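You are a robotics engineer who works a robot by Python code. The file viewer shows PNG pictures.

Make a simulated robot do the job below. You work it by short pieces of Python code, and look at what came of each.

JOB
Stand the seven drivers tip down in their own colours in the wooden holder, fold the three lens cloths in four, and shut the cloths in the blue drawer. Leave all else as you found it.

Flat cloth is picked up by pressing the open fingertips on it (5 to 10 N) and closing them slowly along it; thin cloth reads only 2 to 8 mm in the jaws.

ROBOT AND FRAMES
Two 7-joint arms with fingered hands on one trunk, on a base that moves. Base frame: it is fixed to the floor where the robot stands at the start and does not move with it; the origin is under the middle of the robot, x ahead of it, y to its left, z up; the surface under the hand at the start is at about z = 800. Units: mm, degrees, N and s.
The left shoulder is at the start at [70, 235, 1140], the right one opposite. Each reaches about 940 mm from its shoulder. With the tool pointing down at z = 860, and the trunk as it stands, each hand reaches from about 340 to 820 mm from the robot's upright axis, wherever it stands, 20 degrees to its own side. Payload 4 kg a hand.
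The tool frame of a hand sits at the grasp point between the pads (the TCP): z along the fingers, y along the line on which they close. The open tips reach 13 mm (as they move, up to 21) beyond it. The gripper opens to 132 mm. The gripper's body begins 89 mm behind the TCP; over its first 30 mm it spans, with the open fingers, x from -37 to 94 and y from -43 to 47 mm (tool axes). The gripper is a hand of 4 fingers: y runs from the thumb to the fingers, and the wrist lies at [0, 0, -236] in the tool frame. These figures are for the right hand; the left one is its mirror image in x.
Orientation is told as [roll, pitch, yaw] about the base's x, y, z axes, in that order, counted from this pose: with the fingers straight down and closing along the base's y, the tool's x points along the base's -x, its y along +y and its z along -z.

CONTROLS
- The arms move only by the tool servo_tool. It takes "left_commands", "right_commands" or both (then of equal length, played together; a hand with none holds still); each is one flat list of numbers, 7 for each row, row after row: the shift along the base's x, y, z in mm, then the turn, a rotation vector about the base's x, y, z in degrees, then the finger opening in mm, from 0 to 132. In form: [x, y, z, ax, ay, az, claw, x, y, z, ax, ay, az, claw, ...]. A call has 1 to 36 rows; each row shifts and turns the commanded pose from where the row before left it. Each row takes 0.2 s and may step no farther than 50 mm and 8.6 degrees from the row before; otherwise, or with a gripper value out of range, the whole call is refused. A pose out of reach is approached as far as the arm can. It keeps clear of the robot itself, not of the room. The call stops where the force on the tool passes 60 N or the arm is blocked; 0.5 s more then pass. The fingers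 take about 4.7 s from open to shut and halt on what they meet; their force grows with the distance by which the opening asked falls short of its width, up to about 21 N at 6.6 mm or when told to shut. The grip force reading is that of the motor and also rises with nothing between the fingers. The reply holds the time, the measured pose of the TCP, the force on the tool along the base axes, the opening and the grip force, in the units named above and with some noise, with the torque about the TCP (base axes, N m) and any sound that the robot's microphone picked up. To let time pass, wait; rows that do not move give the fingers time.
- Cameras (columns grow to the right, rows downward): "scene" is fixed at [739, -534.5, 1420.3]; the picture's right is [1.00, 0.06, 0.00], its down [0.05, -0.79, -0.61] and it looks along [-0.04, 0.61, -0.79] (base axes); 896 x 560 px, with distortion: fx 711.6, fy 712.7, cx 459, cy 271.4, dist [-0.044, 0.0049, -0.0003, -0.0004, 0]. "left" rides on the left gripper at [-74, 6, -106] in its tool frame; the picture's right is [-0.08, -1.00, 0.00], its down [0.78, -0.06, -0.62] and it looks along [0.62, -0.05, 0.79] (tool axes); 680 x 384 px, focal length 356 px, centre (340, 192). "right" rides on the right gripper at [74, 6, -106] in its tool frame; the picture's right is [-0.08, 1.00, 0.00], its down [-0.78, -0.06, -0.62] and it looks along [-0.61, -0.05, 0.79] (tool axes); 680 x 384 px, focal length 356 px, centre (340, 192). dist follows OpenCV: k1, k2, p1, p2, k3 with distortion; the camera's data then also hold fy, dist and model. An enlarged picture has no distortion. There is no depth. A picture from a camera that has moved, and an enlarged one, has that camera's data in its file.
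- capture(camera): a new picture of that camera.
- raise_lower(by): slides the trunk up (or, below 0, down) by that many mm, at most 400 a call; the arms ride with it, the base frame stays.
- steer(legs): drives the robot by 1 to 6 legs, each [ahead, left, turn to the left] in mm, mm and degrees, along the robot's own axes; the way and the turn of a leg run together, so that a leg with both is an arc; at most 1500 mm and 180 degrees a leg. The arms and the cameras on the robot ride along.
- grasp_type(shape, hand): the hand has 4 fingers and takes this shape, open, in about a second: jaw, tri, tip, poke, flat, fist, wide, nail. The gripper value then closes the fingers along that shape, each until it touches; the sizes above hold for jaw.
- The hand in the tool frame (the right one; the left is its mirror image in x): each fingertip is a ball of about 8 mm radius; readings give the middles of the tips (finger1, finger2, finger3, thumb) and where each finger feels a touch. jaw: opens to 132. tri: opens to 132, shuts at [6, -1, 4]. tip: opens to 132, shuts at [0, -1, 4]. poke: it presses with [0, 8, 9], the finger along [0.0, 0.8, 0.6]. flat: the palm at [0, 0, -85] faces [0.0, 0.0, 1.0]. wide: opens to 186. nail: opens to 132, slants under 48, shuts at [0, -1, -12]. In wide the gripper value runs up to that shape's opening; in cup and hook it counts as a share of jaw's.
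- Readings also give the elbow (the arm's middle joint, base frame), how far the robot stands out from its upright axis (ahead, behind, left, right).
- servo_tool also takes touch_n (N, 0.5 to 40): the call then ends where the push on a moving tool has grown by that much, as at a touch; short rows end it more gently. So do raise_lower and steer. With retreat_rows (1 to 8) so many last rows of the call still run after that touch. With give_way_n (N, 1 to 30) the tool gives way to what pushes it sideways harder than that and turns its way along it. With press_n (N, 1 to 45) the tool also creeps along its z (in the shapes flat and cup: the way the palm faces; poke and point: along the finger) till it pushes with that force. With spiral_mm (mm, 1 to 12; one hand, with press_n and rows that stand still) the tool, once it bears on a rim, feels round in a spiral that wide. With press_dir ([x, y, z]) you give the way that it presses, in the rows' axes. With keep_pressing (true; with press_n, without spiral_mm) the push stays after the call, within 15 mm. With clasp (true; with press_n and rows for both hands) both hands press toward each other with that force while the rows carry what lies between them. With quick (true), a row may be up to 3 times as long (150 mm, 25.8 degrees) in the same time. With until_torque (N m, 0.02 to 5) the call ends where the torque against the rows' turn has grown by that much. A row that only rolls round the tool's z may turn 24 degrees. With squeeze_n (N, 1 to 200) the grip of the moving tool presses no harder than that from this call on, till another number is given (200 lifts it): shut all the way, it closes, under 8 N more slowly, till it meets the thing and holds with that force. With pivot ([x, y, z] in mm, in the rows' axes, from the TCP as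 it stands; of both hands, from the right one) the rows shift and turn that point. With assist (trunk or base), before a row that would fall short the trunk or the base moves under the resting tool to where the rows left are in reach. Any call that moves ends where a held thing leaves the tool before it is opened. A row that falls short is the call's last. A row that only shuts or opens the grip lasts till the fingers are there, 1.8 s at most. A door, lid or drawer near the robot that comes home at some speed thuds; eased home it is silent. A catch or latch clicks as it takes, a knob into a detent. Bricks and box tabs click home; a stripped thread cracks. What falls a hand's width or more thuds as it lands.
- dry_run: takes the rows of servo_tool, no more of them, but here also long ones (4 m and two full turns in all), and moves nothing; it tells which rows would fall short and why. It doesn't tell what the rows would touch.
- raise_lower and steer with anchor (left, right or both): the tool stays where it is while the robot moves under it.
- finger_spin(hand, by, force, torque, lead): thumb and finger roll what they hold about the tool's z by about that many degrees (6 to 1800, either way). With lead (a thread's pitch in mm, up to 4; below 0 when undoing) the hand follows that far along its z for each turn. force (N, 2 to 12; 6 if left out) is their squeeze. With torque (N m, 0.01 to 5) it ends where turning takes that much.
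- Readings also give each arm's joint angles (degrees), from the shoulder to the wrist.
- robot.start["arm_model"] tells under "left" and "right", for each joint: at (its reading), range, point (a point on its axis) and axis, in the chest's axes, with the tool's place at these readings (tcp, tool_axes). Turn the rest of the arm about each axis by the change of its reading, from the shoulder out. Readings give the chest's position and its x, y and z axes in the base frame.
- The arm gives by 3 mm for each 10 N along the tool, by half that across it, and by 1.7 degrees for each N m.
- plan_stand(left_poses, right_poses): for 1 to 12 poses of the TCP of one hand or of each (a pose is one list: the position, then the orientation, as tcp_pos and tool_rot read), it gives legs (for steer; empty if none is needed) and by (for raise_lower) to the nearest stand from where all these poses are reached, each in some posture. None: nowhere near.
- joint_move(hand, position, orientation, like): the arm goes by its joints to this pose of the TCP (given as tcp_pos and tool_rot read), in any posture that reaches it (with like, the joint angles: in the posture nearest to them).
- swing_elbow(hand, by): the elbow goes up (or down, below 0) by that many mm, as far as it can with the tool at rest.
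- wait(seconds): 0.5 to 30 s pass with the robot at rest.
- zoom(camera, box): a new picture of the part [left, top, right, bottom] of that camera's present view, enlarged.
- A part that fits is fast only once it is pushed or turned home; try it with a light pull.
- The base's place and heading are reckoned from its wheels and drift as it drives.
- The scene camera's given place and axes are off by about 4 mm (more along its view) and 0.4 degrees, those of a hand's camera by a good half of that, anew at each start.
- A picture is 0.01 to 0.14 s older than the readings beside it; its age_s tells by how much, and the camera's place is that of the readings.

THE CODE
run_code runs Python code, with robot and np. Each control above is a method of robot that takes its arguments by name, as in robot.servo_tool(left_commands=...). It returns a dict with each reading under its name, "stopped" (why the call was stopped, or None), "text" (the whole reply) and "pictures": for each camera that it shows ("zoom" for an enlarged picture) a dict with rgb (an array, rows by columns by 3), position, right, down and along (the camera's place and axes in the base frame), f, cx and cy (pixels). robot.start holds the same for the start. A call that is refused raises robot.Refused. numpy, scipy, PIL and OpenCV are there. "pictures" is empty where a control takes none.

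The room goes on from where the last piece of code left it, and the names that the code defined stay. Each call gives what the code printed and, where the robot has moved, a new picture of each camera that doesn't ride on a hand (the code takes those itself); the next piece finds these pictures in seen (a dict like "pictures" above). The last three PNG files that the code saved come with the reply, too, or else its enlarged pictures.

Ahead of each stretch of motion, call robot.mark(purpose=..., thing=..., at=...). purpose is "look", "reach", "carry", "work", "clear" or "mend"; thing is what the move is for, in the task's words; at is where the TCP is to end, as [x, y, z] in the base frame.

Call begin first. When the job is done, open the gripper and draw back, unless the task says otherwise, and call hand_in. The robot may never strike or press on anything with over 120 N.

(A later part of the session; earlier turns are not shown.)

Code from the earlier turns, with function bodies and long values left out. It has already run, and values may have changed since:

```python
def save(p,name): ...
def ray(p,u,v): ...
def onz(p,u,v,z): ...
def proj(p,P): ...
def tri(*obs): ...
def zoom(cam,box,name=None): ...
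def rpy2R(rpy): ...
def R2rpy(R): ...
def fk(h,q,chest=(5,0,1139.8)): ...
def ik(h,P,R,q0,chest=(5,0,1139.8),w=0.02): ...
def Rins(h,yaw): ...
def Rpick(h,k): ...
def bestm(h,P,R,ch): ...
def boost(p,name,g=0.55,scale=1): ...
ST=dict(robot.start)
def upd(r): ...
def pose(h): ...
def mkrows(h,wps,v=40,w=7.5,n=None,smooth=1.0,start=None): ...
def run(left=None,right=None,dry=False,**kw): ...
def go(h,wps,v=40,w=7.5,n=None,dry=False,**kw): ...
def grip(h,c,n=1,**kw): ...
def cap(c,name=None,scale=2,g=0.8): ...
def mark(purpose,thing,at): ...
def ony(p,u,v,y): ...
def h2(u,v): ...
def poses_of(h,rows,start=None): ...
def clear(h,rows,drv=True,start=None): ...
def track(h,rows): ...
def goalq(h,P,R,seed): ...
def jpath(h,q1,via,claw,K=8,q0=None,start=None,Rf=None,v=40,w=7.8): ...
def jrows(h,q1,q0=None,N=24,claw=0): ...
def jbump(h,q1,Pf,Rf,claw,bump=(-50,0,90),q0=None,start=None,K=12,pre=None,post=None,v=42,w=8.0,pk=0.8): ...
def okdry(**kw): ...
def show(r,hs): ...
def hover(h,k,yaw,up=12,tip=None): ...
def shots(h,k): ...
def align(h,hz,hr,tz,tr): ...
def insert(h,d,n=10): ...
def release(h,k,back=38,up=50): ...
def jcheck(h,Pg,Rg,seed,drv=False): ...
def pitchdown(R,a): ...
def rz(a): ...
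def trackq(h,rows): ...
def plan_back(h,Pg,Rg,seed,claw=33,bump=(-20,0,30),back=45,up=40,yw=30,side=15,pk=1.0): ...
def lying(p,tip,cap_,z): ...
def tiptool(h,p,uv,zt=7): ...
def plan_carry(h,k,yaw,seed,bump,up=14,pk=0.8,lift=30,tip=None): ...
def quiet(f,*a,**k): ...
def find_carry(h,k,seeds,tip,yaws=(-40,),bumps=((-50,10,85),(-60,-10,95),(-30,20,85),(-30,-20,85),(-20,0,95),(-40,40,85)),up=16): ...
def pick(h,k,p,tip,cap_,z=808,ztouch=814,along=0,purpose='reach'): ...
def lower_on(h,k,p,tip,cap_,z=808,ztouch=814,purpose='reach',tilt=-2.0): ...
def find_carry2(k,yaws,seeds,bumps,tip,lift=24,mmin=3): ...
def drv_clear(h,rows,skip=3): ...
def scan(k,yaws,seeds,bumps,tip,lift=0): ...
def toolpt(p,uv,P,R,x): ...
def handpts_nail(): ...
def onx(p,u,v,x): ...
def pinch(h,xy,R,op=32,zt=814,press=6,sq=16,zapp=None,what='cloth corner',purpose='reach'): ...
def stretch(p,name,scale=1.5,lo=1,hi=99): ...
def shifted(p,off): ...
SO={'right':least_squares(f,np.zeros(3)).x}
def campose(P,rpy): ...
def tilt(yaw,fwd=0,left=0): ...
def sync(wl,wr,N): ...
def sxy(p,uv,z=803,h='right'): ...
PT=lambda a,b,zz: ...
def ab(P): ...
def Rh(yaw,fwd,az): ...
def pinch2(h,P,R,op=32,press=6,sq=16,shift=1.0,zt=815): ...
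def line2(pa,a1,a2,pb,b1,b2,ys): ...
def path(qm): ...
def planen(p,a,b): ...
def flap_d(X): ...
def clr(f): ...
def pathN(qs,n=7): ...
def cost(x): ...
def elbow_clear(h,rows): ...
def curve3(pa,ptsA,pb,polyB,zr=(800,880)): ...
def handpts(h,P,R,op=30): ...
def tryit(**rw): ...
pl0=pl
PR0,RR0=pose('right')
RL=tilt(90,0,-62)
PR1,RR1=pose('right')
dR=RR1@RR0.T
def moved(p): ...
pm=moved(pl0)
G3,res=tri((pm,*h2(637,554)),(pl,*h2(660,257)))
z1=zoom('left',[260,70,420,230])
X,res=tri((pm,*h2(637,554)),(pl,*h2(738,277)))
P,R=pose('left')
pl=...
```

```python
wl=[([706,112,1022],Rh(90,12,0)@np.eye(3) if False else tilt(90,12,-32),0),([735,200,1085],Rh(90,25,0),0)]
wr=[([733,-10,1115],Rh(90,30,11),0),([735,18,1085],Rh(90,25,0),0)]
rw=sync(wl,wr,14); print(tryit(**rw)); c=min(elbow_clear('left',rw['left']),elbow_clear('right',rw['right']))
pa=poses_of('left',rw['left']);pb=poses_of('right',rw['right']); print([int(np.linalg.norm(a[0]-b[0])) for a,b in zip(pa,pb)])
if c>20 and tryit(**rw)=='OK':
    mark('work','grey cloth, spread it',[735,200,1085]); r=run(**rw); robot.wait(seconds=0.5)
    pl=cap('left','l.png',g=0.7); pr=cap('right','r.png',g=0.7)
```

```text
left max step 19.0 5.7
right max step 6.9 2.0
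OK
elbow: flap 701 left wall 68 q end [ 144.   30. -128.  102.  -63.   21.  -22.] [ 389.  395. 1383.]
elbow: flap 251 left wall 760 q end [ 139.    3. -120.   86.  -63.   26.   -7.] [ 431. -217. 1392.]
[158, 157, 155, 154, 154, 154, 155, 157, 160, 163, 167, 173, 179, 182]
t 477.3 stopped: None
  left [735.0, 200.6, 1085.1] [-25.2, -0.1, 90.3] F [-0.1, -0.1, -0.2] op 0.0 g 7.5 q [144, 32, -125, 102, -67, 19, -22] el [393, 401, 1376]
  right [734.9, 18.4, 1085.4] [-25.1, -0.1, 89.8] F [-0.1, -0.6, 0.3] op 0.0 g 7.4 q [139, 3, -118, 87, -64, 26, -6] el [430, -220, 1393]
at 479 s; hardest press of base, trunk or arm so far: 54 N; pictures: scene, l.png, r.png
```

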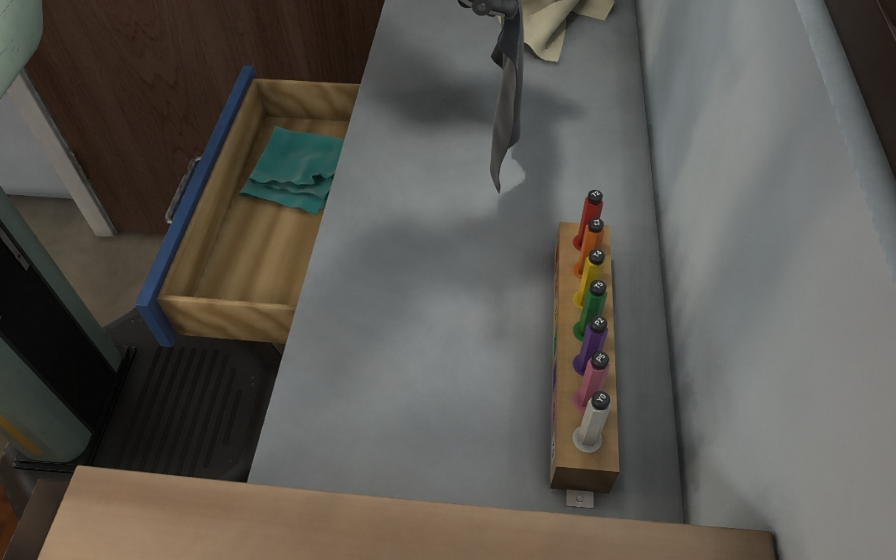

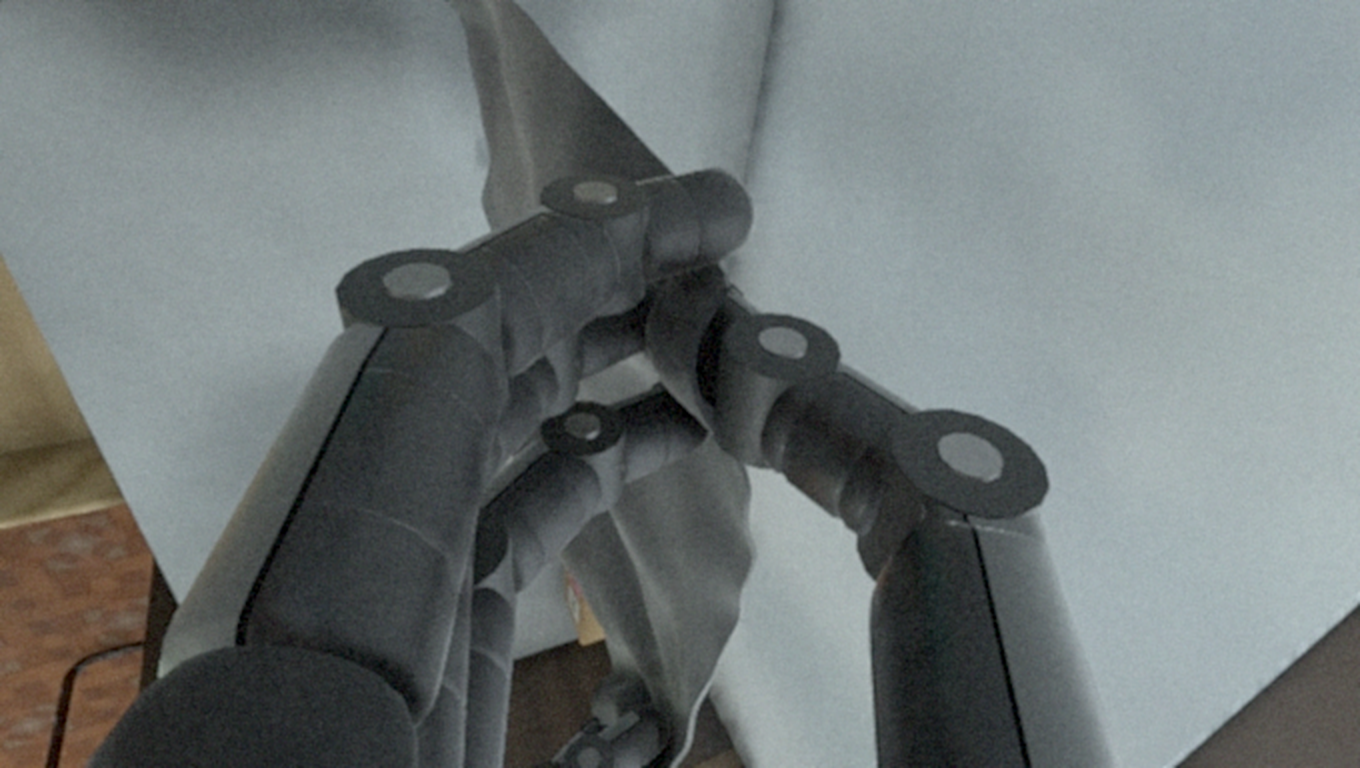

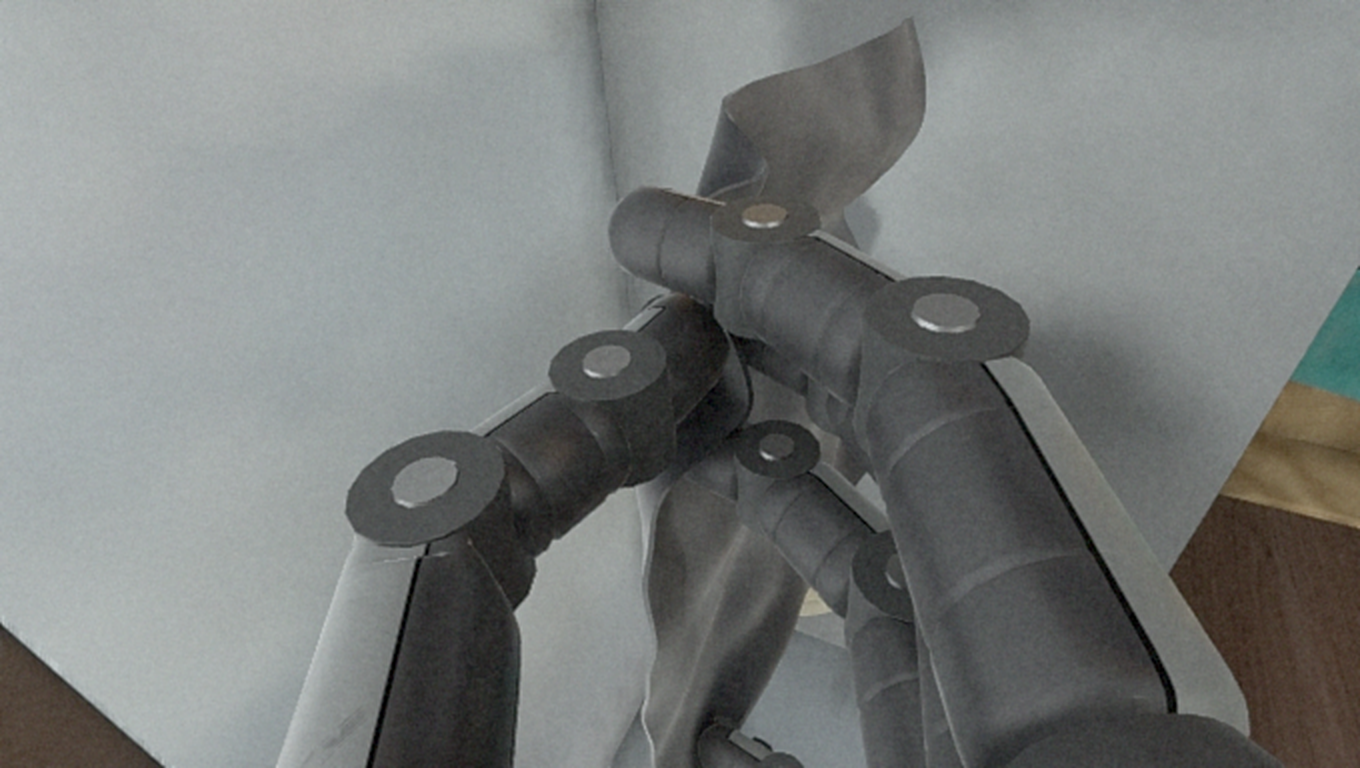

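```python
ps=robot.capture(camera='scene')['pictures']['scene']
print(tri((pr,*h2(912,18)),(shifted(ps,SO['right']),499,191)))
print(tri((pr,*h2(727,97)),(shifted(ps,SO['right']),522,40)))
z=zoom('scene',[420,0,600,210]); boost(z,'z.png',0.7,1.3)
print(ST['left_fingertips'],ST['right_fingertips'])
```

```text
(array([740.14,  14.67, 850.9 ]), [0.66, 0.66])
(array([ 744.25,  -12.55, 1057.71]), [7.45, 7.45])
[[-23.3, -2.0, 3.1], [0.1, 11.1, 6.8], [23.0, 0.1, 3.2], [0.1, -4.2, 3.0]] [[22.6, -4.1, 3.8], [-0.2, 14.3, 9.4], [-23.0, -1.9, 4.6], [0.5, -1.8, 3.4]]
at 480 s; hardest press of base, trunk or arm so far: 54 N; pictures: z.png
```

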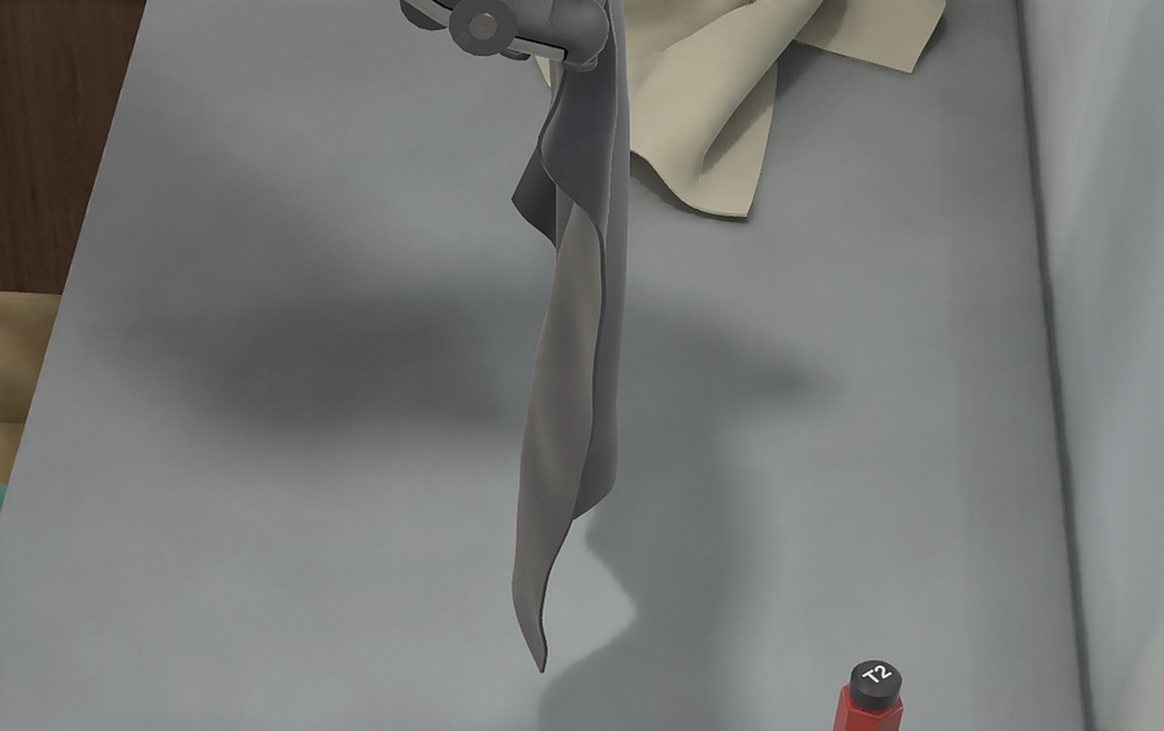

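```python
path=[(752,1052,25,93),(735,1025,25,95),(690,985,22,96),(635,935,18,97),(580,895,12,97),(525,874,8,97)]
yc=110
wl=[([x,yc+d,z_],Rh(90,f,0),0) for x,z_,f,d in path]; wr=[([x,yc-d,z_],Rh(90,f,0),0) for x,z_,f,d in path]
rw=sync(wl,wr,24); t=tryit(**rw); print(t); c=min(elbow_clear('left',rw['left']),elbow_clear('right',rw['right']))
if c>20 and t=='OK':
    mark('work','grey cloth, lay it flat',[525,207,874]); r=run(**rw); robot.wait(seconds=0.5)
    pl=cap('left','l.png',g=0.7); pr=cap('right','r.png',g=0.7)
```

```text
left max step 20.7 1.6
right max step 20.7 1.6
OK
elbow: flap 700 left wall 91 q end [ 132.   41. -130.  138.  -61.    5.   -0.] [ 413.  452. 1309.]
elbow: flap 237 left wall 757 q end [ 124.    6. -114.  122.  -59.   12.   23.] [ 487. -236. 1323.]
t 485.7 stopped: None
  left [524.9, 206.5, 873.9] [-8.0, 0.3, 89.9] F [0.0, 0.1, 0.1] op 0.0 g 8.0 q [129, 44, -126, 140, -65, 5, 0] el [416, 461, 1295]
  right [524.2, 13.0, 873.3] [-8.1, 0.1, 89.9] F [-0.1, 0.2, 0.0] op 0.0 g 8.2 q [124, 6, -114, 122, -59, 11, 24] el [487, -237, 1324]
at 486 s; hardest press of base, trunk or arm so far: 54 N; pictures: scene, l.png, r.png
```

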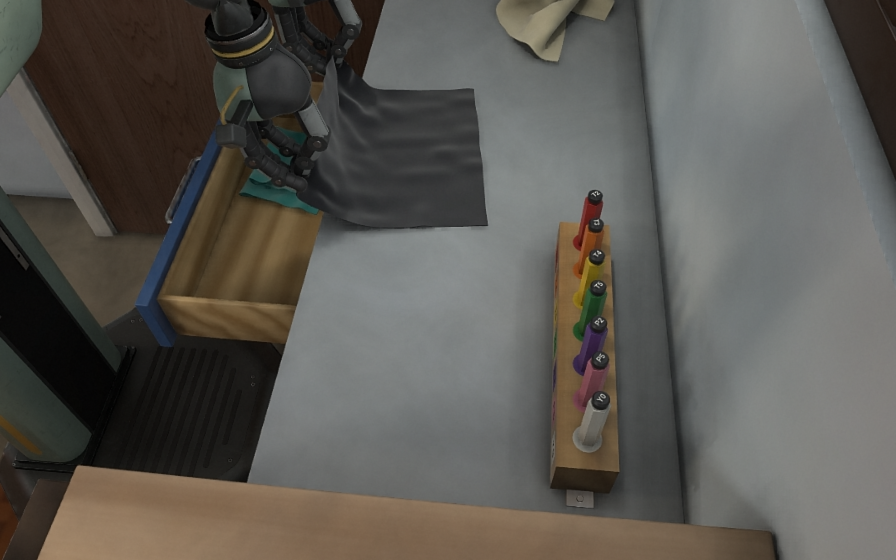

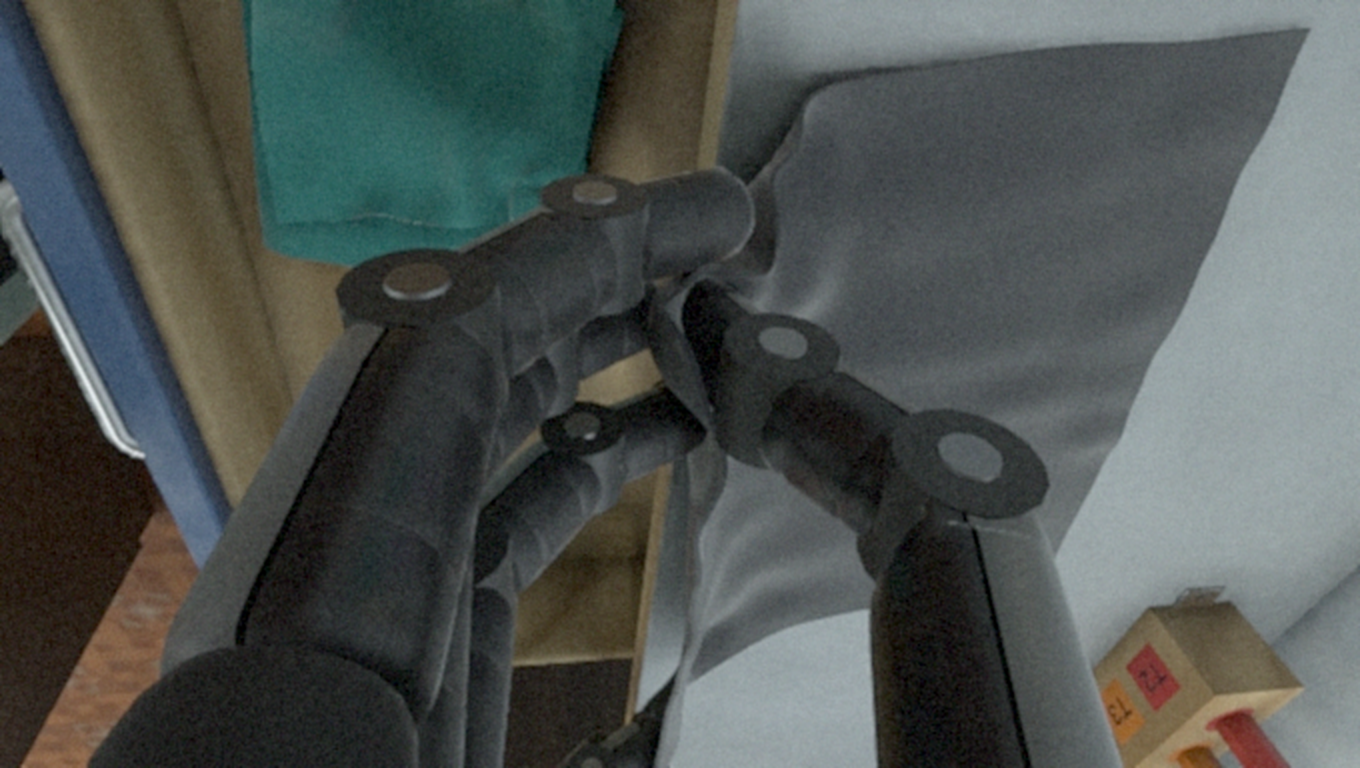

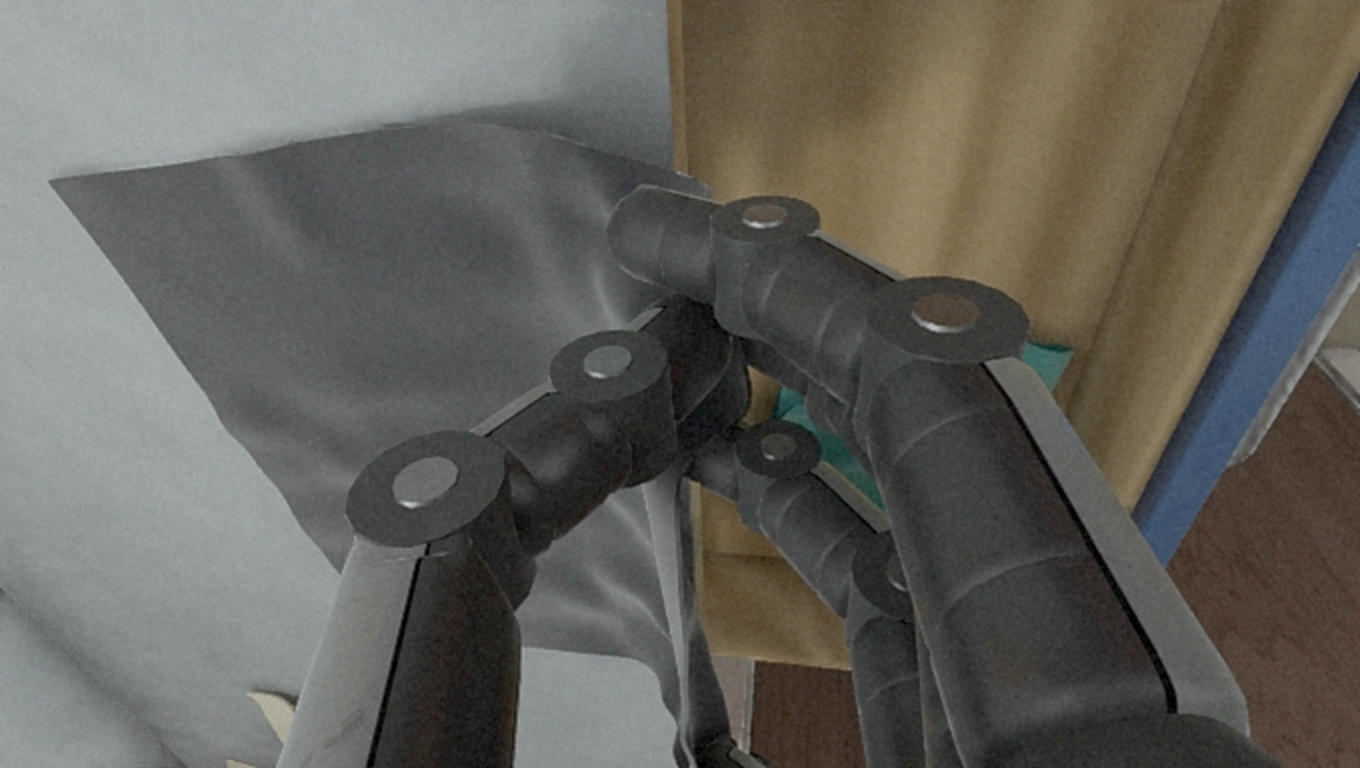

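```python
ps=seen['scene']
A=onz(pr,*h2(50,181),803); B=onz(pl,*h2(1308,29),803); print('R far',A,sxy(ps,(487,225)),'L far',B,sxy(ps,(473,89),h='left'))
print('R side',onz(pr,*h2(250,155),803),onz(pr,*h2(400,126),805),sxy(ps,(400,227)))
print('L side',onz(pl,*h2(1050,47),803),onz(pl,*h2(880,70),803),sxy(ps,(400,90),h='left'))
print(np.linalg.norm(A-B))
z=zoom('scene',[280,30,520,250]); boost(z,'z.png',0.7,1.4)
```

```text
R far [724.14   8.19 803.  ] [728.05   6.01 803.  ] L far [694.1  251.89 803.  ] [699.27 251.41 803.  ]
R side [654.5    2.26 803.  ] [606.28  -4.74 805.  ] [628.49  -3.33 803.  ]
L side [624.52 244.66 803.  ] [581.89 237.64 803.  ] [599.62 243.03 803.  ]
245.5482567733253
at 486 s; hardest press of base, trunk or arm so far: 54 N; pictures: z.png
```

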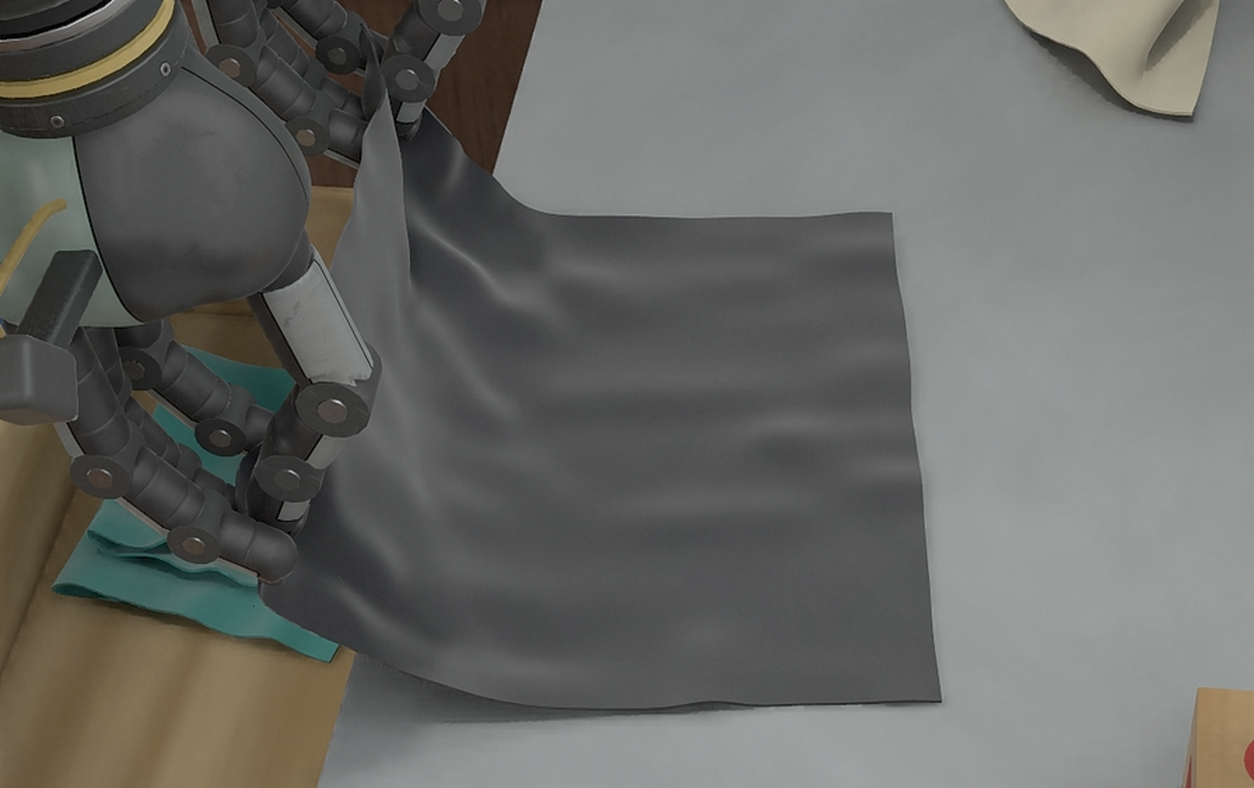

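```python
th=np.radians(7); D=np.array([725,7.5,0]); u=np.array([np.cos(th),np.sin(th),0]); n=np.array([-np.sin(th),np.cos(th),0])
print(ab(pose('left')[0]),ab(pose('right')[0]))
wl=[(PT(-158,221,892),Rh(90,6,3),0),(PT(-125,222,899),Rh(90,4,6),0),(PT(-88,222,866),Rh(90,2,7),0),(PT(-55,222,832),Rh(90,0,7),0)]
wr=[(PT(-165,28,893),Rh(90,6,3),0),(PT(-126,28,902),Rh(90,4,6),0),(PT(-86,28,866),Rh(90,2,7),0),(PT(-50,28,832),Rh(90,0,7),0)]
rw=sync(wl,wr,18); t=tryit(**rw); print(t); c=min(elbow_clear('left',rw['left']),elbow_clear('right',rw['right']))
if c>20 and t=='OK':
    mark('work','grey cloth, first fold',wl[-1][0]); r=run(**rw); robot.wait(seconds=0.5)
    pl=cap('left','l.png',g=0.7); pr=cap('right','r.png',g=0.7); z=zoom('scene',[320,30,560,250]); boost(z,'z.png',0.7,1.4)
```

```text
[-174.4  221.9] [-198.6   29.9]
left max step 14.2 0.9
right max step 15.3 0.9
OK
elbow: flap 678 left wall 82 q end [ 118.   34. -130.  106.  -61.   16.  -15.] [ 468.  416. 1264.]
elbow: flap 228 left wall 732 q end [ 114.   -2. -127.   83.  -54.   29.  -11.] [ 514. -189. 1266.]
t 490.2 stopped: None
  left [642.8, 221.3, 831.7] [0.0, -0.2, 96.8] F [0.5, -0.3, 0.1] op 0.0 g 8.4 q [117, 36, -126, 107, -65, 14, -15] el [468, 423, 1254]
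  right [672.2, 29.8, 832.3] [-0.1, 0.0, 97.3] F [-0.3, 0.7, 0.1] op 0.0 g 7.5 q [115, -2, -126, 84, -55, 28, -10] el [514, -193, 1267]
at 491 s; hardest press of base, trunk or arm so far: 54 N; pictures: scene, l.png, r.png, z.png
```

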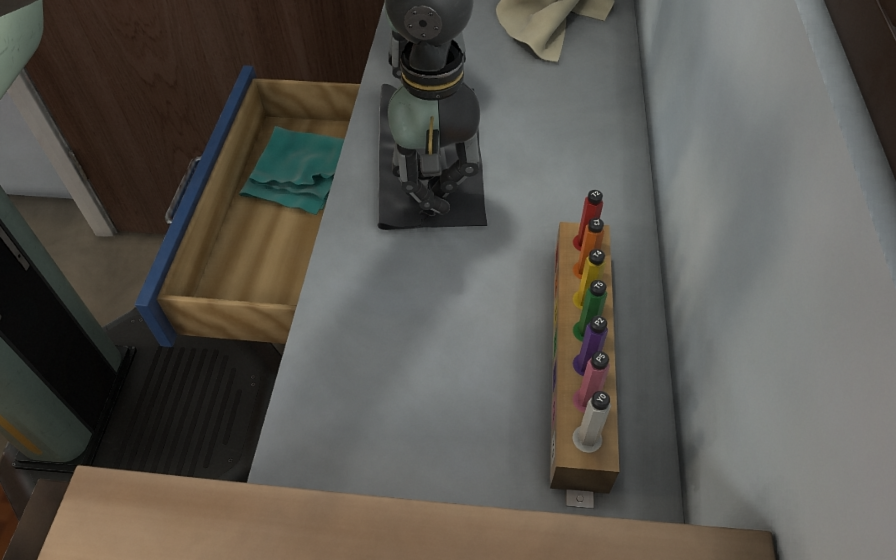

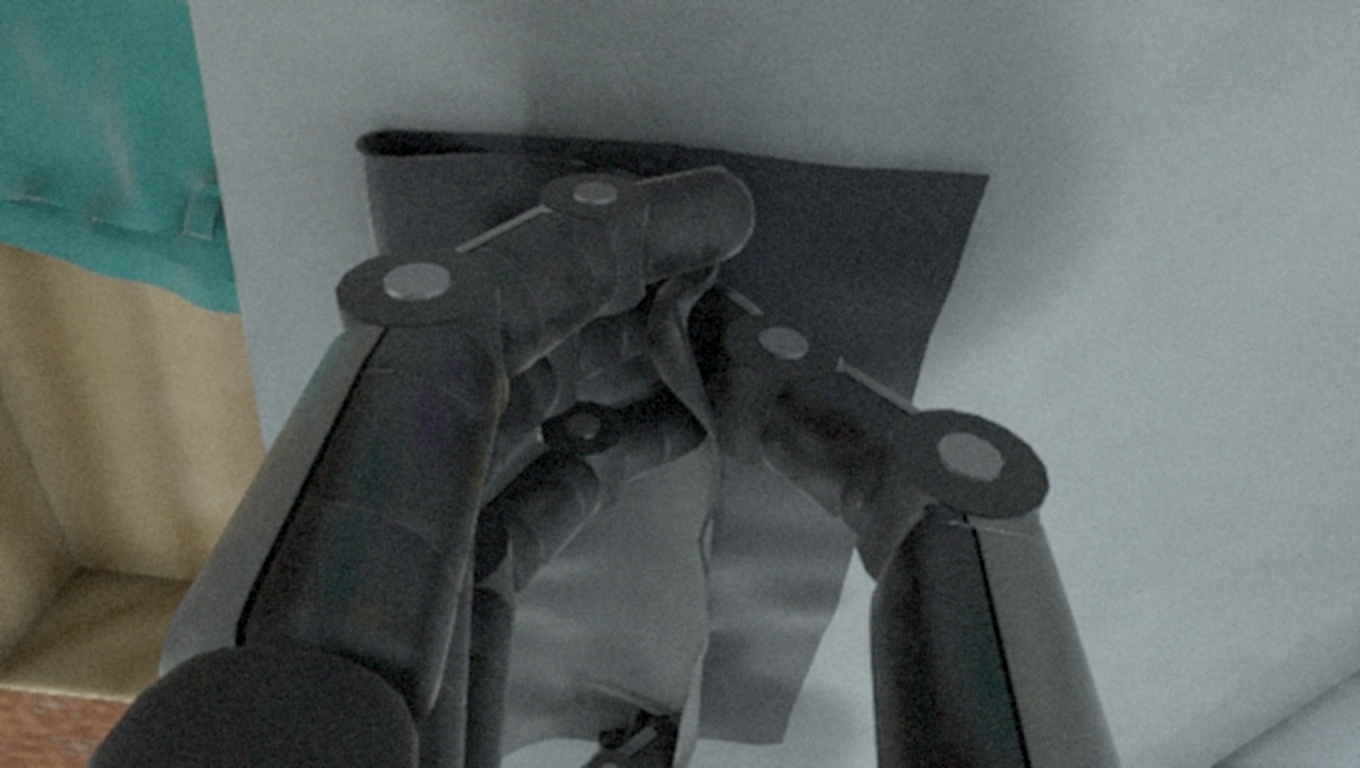

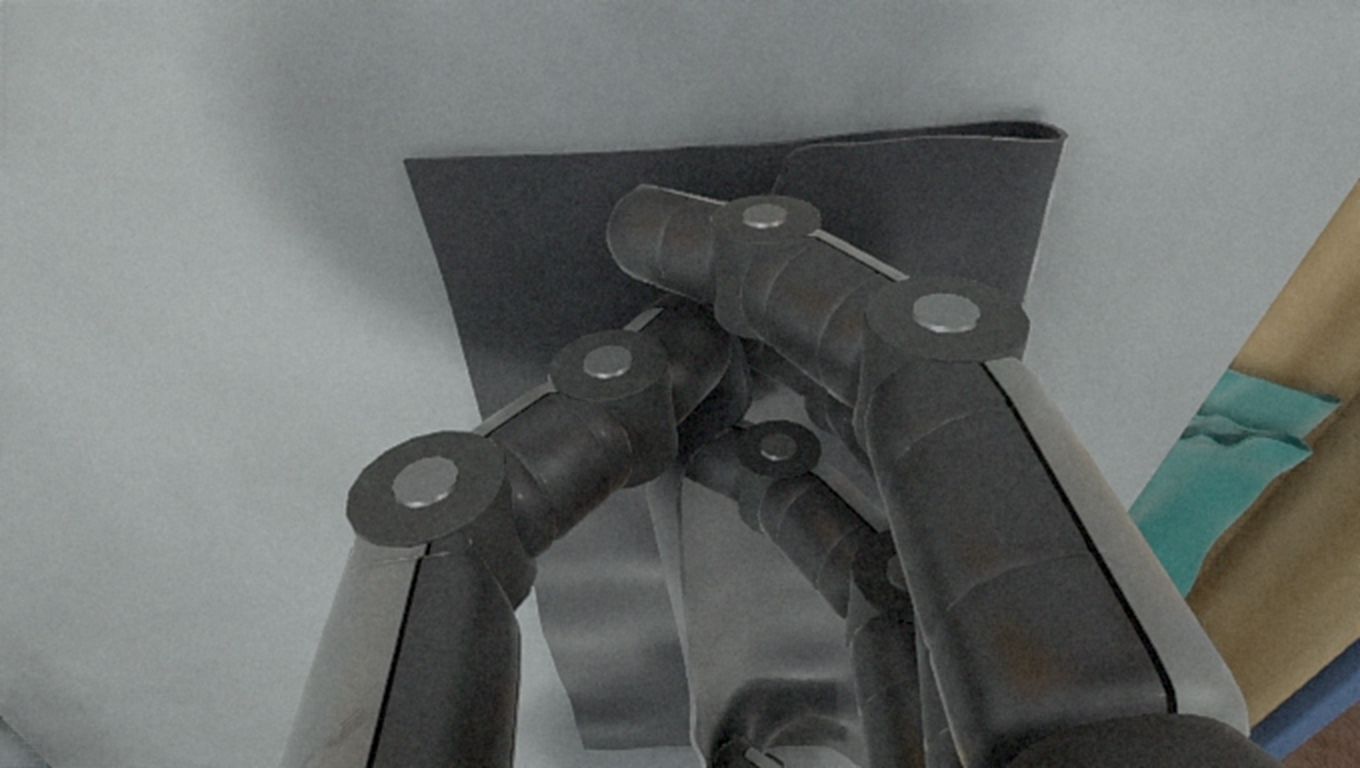

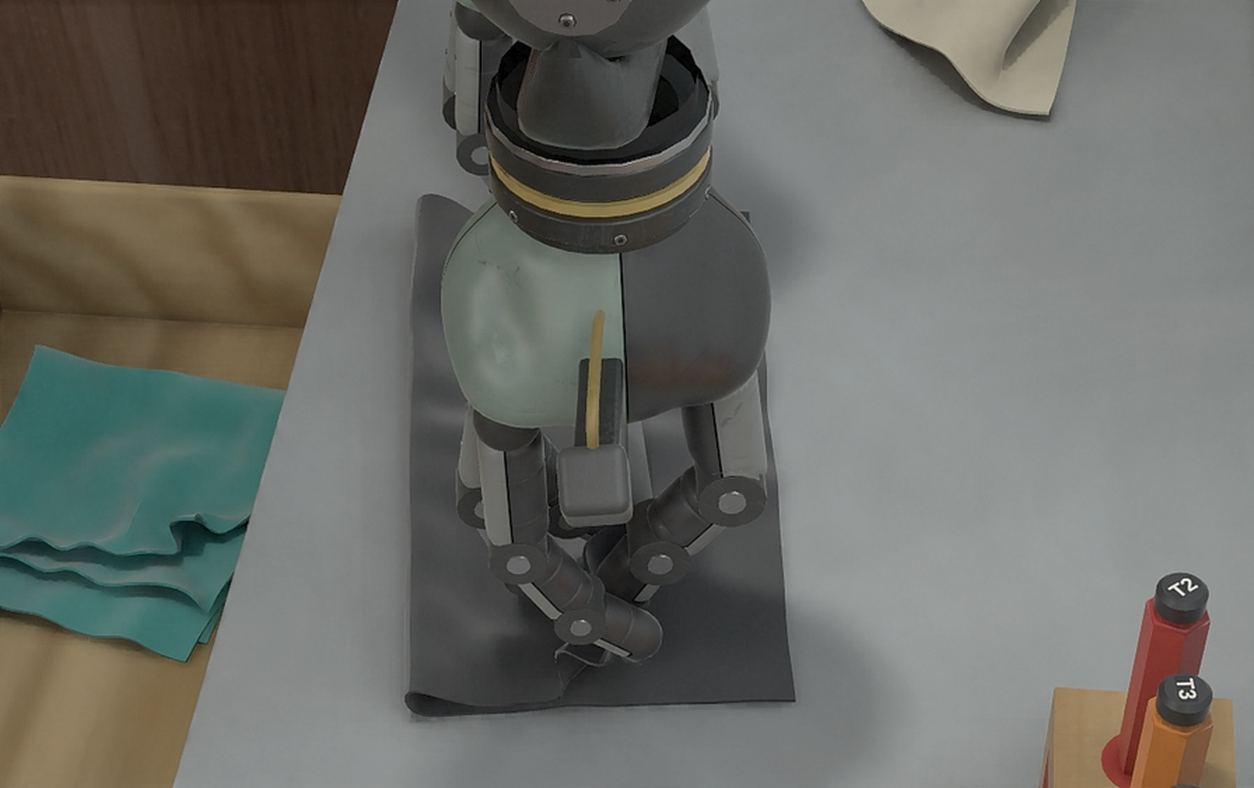

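```python
print('R',ab(onz(pr,*h2(404,159),802.5)),ab(onz(pr,*h2(1068,135),807)),ab(onz(pr,*h2(900,138),808)),ab(onz(pr,*h2(800,150),808)))
print('L',ab(onz(pl,*h2(989,176),802.5)),ab(onz(pl,*h2(356,145),807)),ab(onz(pl,*h2(500,152),808)))
print([ab(sxy(z,uv,zz)) for uv,zz in (((795/1.4,701/1.4),802.5),((405/1.4,703/1.4),807),((416/1.4,200/1.4),807),((750/1.4,212/1.4),802.5))])
zl=zoom('left',[290,110,410,290]); boost(zl,'zl.png',0.5,1.5); zr=zoom('right',[280,110,400,290]); boost(zr,'zr.png',0.5,1.5)
```

```text
R [3.5 2.7] [-121.4    5.6] [-90.5   3.5] [-72.3   4.4]
L [  3.9 247.4] [-116.8  246.1] [-90.2 247.1]
[array([ 2.8, -2.1]), array([-122.4,    0.5]), array([-120.9,  256. ]), array([  6.3, 247. ])]
at 491 s; hardest press of base, trunk or arm so far: 54 N; pictures: zl.png, zr.png
```

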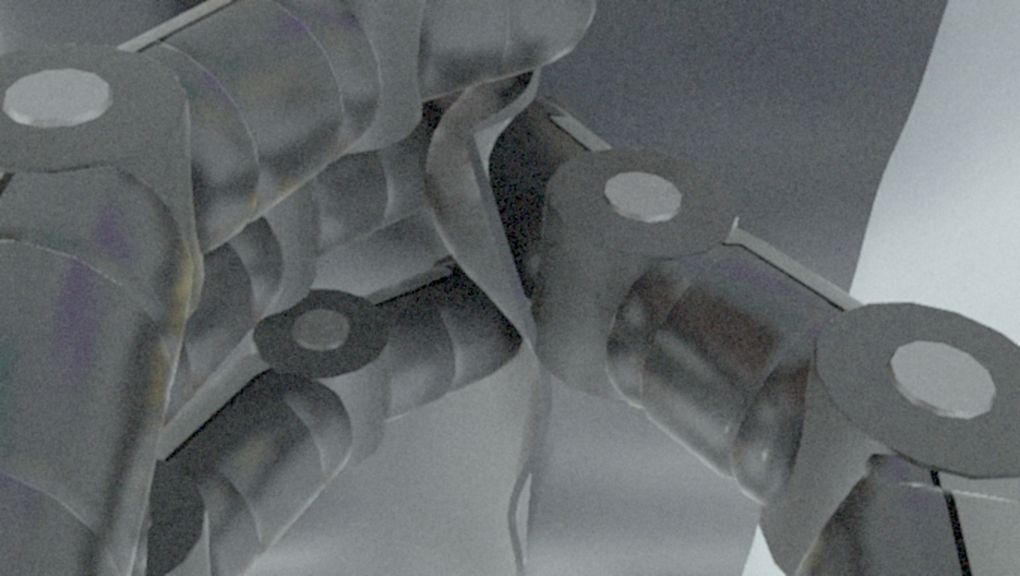

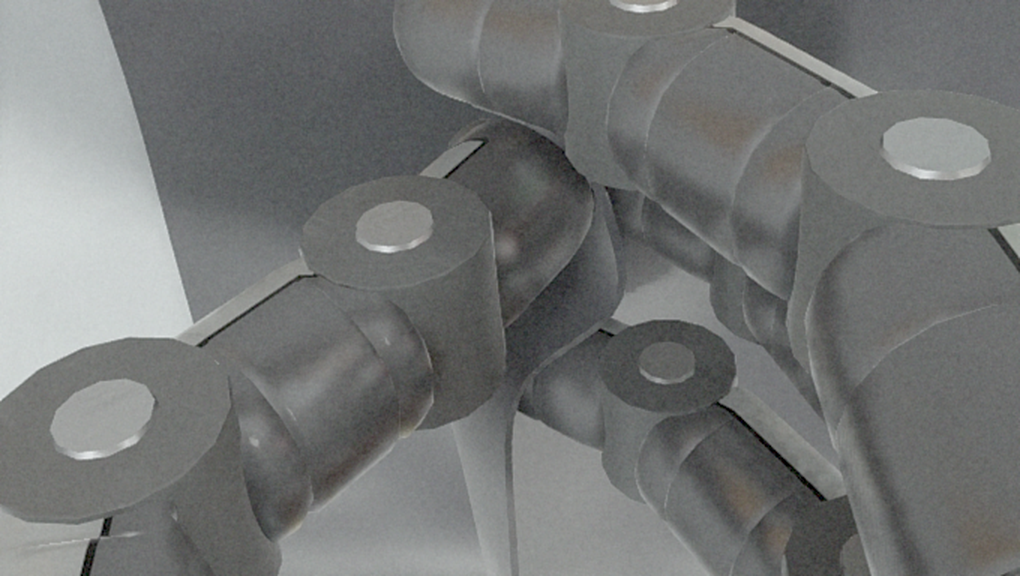

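```python
Rf=Rh(90,0,7)
wl=[(PT(-42,222,822.5),Rf,0)]; wr=[(PT(-35,28,824),Rf,0)]
mark('work','grey cloth, first fold',wl[-1][0]); r=run(**sync(wl,wr,4))
op=[6,12,18,24,30,36]
rows=[list(u*2.8+np.array([0,0,-0.3]))+[0,0,0,c] for c in op]
mark('clear','grey cloth, let go of the corners',PT(-25,222,821)); r=run(left=rows,right=rows)
pl=cap('left','l.png',g=0.6); pr=cap('right','r.png',g=0.6)
```

```text
left max step 5.6 0.1
right max step 5.8 0.1
t 491.9 stopped: None
  left [656.5, 222.7, 822.7] [0.0, -0.1, 96.9] F [0.8, -0.6, 0.0] op 0.0 g 7.5 q [115, 35, -127, 104, -64, 15, -17] el [475, 417, 1248]
  right [687.0, 31.1, 823.9] [0.4, 0.0, 96.8] F [-0.4, 1.1, 0.2] op 0.0 g 8.1 q [113, -4, -128, 79, -55, 30, -12] el [517, -183, 1256]
t 493.6 stopped: None
  left [673.4, 224.3, 820.9] [0.0, -0.2, 96.8] F [0.0, 0.2, 0.1] op 28.1 g 0.1 q [113, 34, -126, 99, -65, 15, -20] el [481, 412, 1241]
  right [704.1, 32.2, 822.1] [0.4, 0.1, 96.8] F [-0.1, -0.2, 0.2] op 25.0 g 0.1 q [112, -6, -129, 74, -55, 32, -15] el [518, -173, 1250]
at 494 s; hardest press of base, trunk or arm so far: 54 N; pictures: scene, l.png, r.png
```

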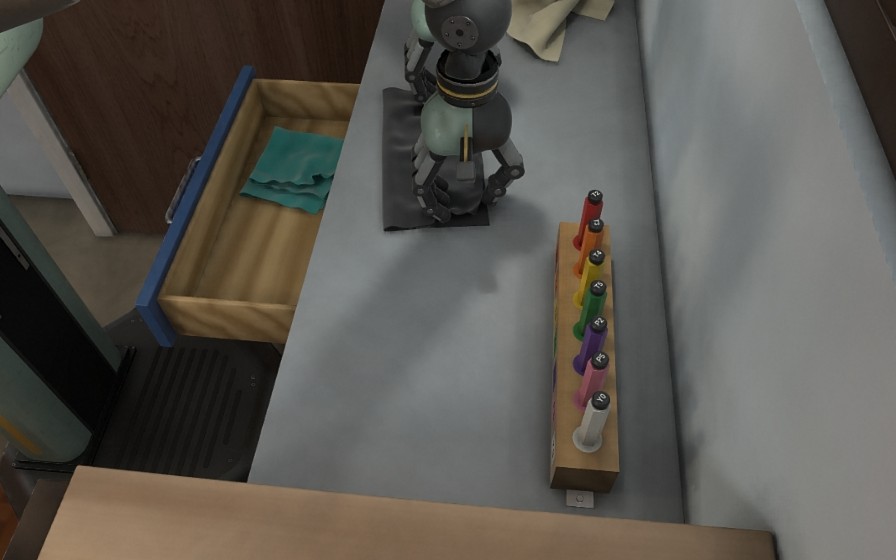

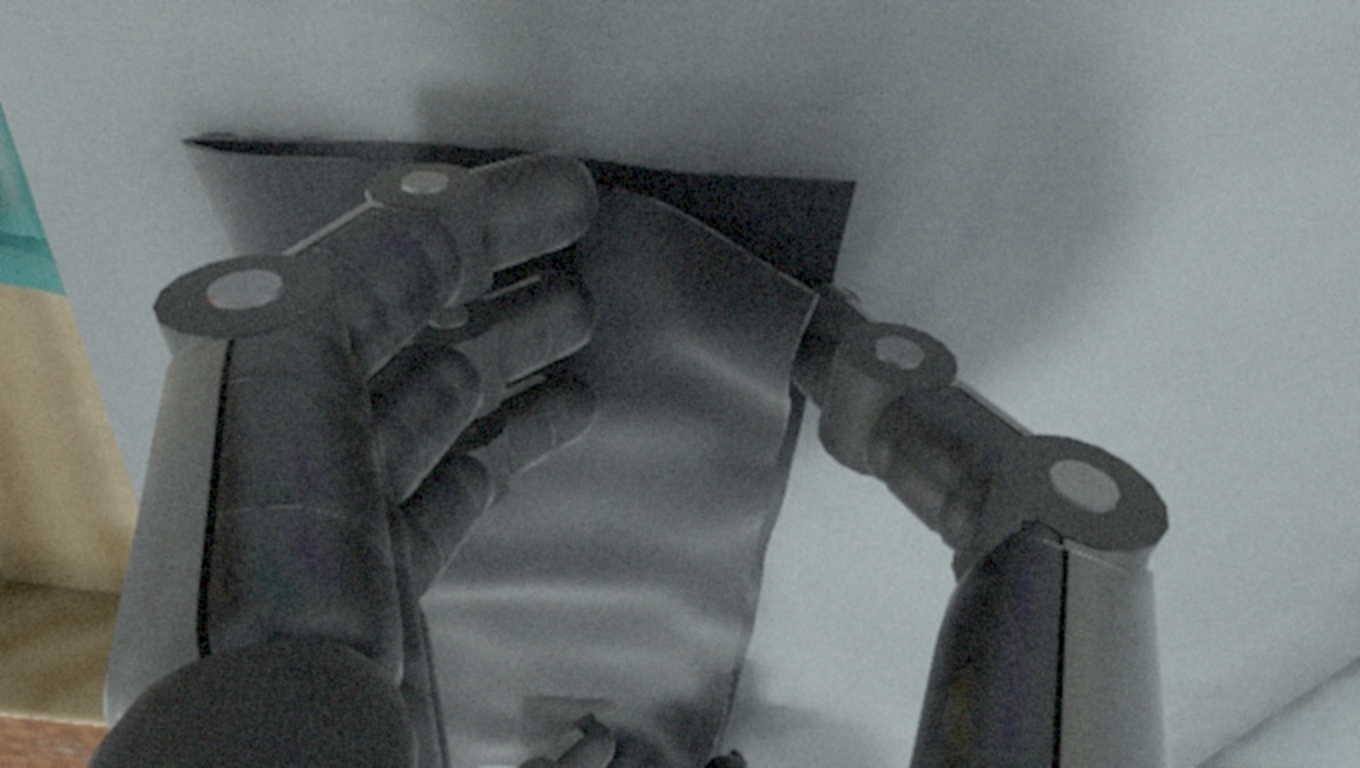

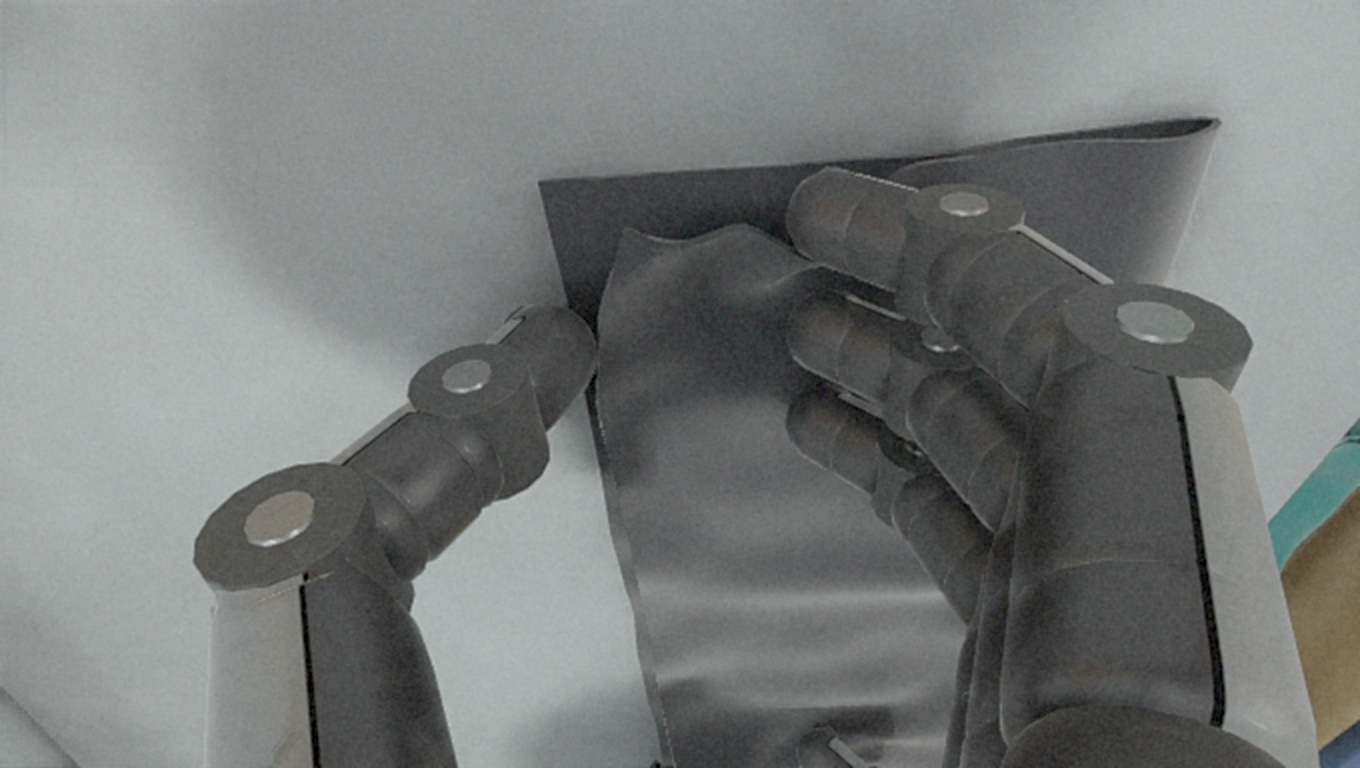

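```python
wl=[(PT(-6,226,819.5),Rf,38),(PT(16,229,821),Rf,38),(PT(22,230,850),Rf,36)]
wr=[(PT(0,24,821),Rf,38),(PT(22,21,822.5),Rf,38),(PT(28,19,852),Rf,36)]
rw=sync(wl,wr,10); print(tryit(**rw))
RL2=tilt(7)
rl=mkrows('left',[(PT(-10,235,885),tilt(60),32),(PT(-57,236,880),RL2,32)],v=30,start=(wl[-1][0],Rf))
rr=mkrows('right',[(PT(-20,-20,890),Rh(90,12,7),20),([570,-115,905],Rh(90,30,10),10)],v=30,start=(wr[-1][0],Rf),n=len(rl))
rl[:,6]=np.linspace(36,32,len(rl)); rr[:,6]=np.linspace(36,10,len(rr))
L=np.vstack([rw['left'],rl]); R_=np.vstack([rw['right'],rr]); t=tryit(left=L,right=R_); print(t,len(L),len(R_))
c=min(elbow_clear('left',L),elbow_clear('right',R_))
if t=='OK' and c>20:
    mark('work','grey cloth, smooth the edge',wl[1][0]); r=run(**rw)
    mark('reach','grey cloth, left end',PT(-57,236,880)); r=run(left=rl,right=rr)
    pl=cap('left','l.png',g=0.7); z=zoom('scene',[320,30,560,250]); boost(z,'z.png',0.7,1.4)
```

```text
left max step 10.8 0.1
right max step 11.0 0.2
OK
OK 24 24
elbow: flap 670 left wall 128 q end [ 128.   33. -136.  108.  -59.   23. -104.] [ 444.  415. 1310.]
elbow: flap 205 left wall 688 q end [ 129.   30. -121.  141.  -62.  -14.    6.] [ 447. -379. 1325.]
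t 496.5 stopped: None
  left [719.6, 238.7, 849.7] [0.1, 0.4, 97.4] F [0.7, 0.2, -0.2] op 35.6 g 0.1 q [114, 31, -126, 88, -67, 22, -27] el [486, 396, 1249]
  right [750.9, 30.5, 852.0] [-0.2, 0.1, 96.8] F [0.1, -0.1, 0.0] op 36.4 g 0.1 q [110, -9, -128, 59, -63, 37, -27] el [518, -153, 1235]
t 500.4 stopped: None
  left [639.8, 234.5, 879.3] [-0.2, 0.2, 7.4] F [0.1, 0.2, -0.1] op 32.0 g 0.1 q [124, 37, -129, 108, -66, 20, -106] el [446, 432, 1286]
  right [569.7, -114.6, 905.4] [-30.0, -0.1, 100.0] F [-0.5, -0.7, 0.2] op 9.9 g 0.1 q [129, 31, -120, 144, -63, -17, 8] el [445, -384, 1321]
at 500 s; hardest press of base, trunk or arm so far: 54 N; pictures: scene, l.png, z.png
```

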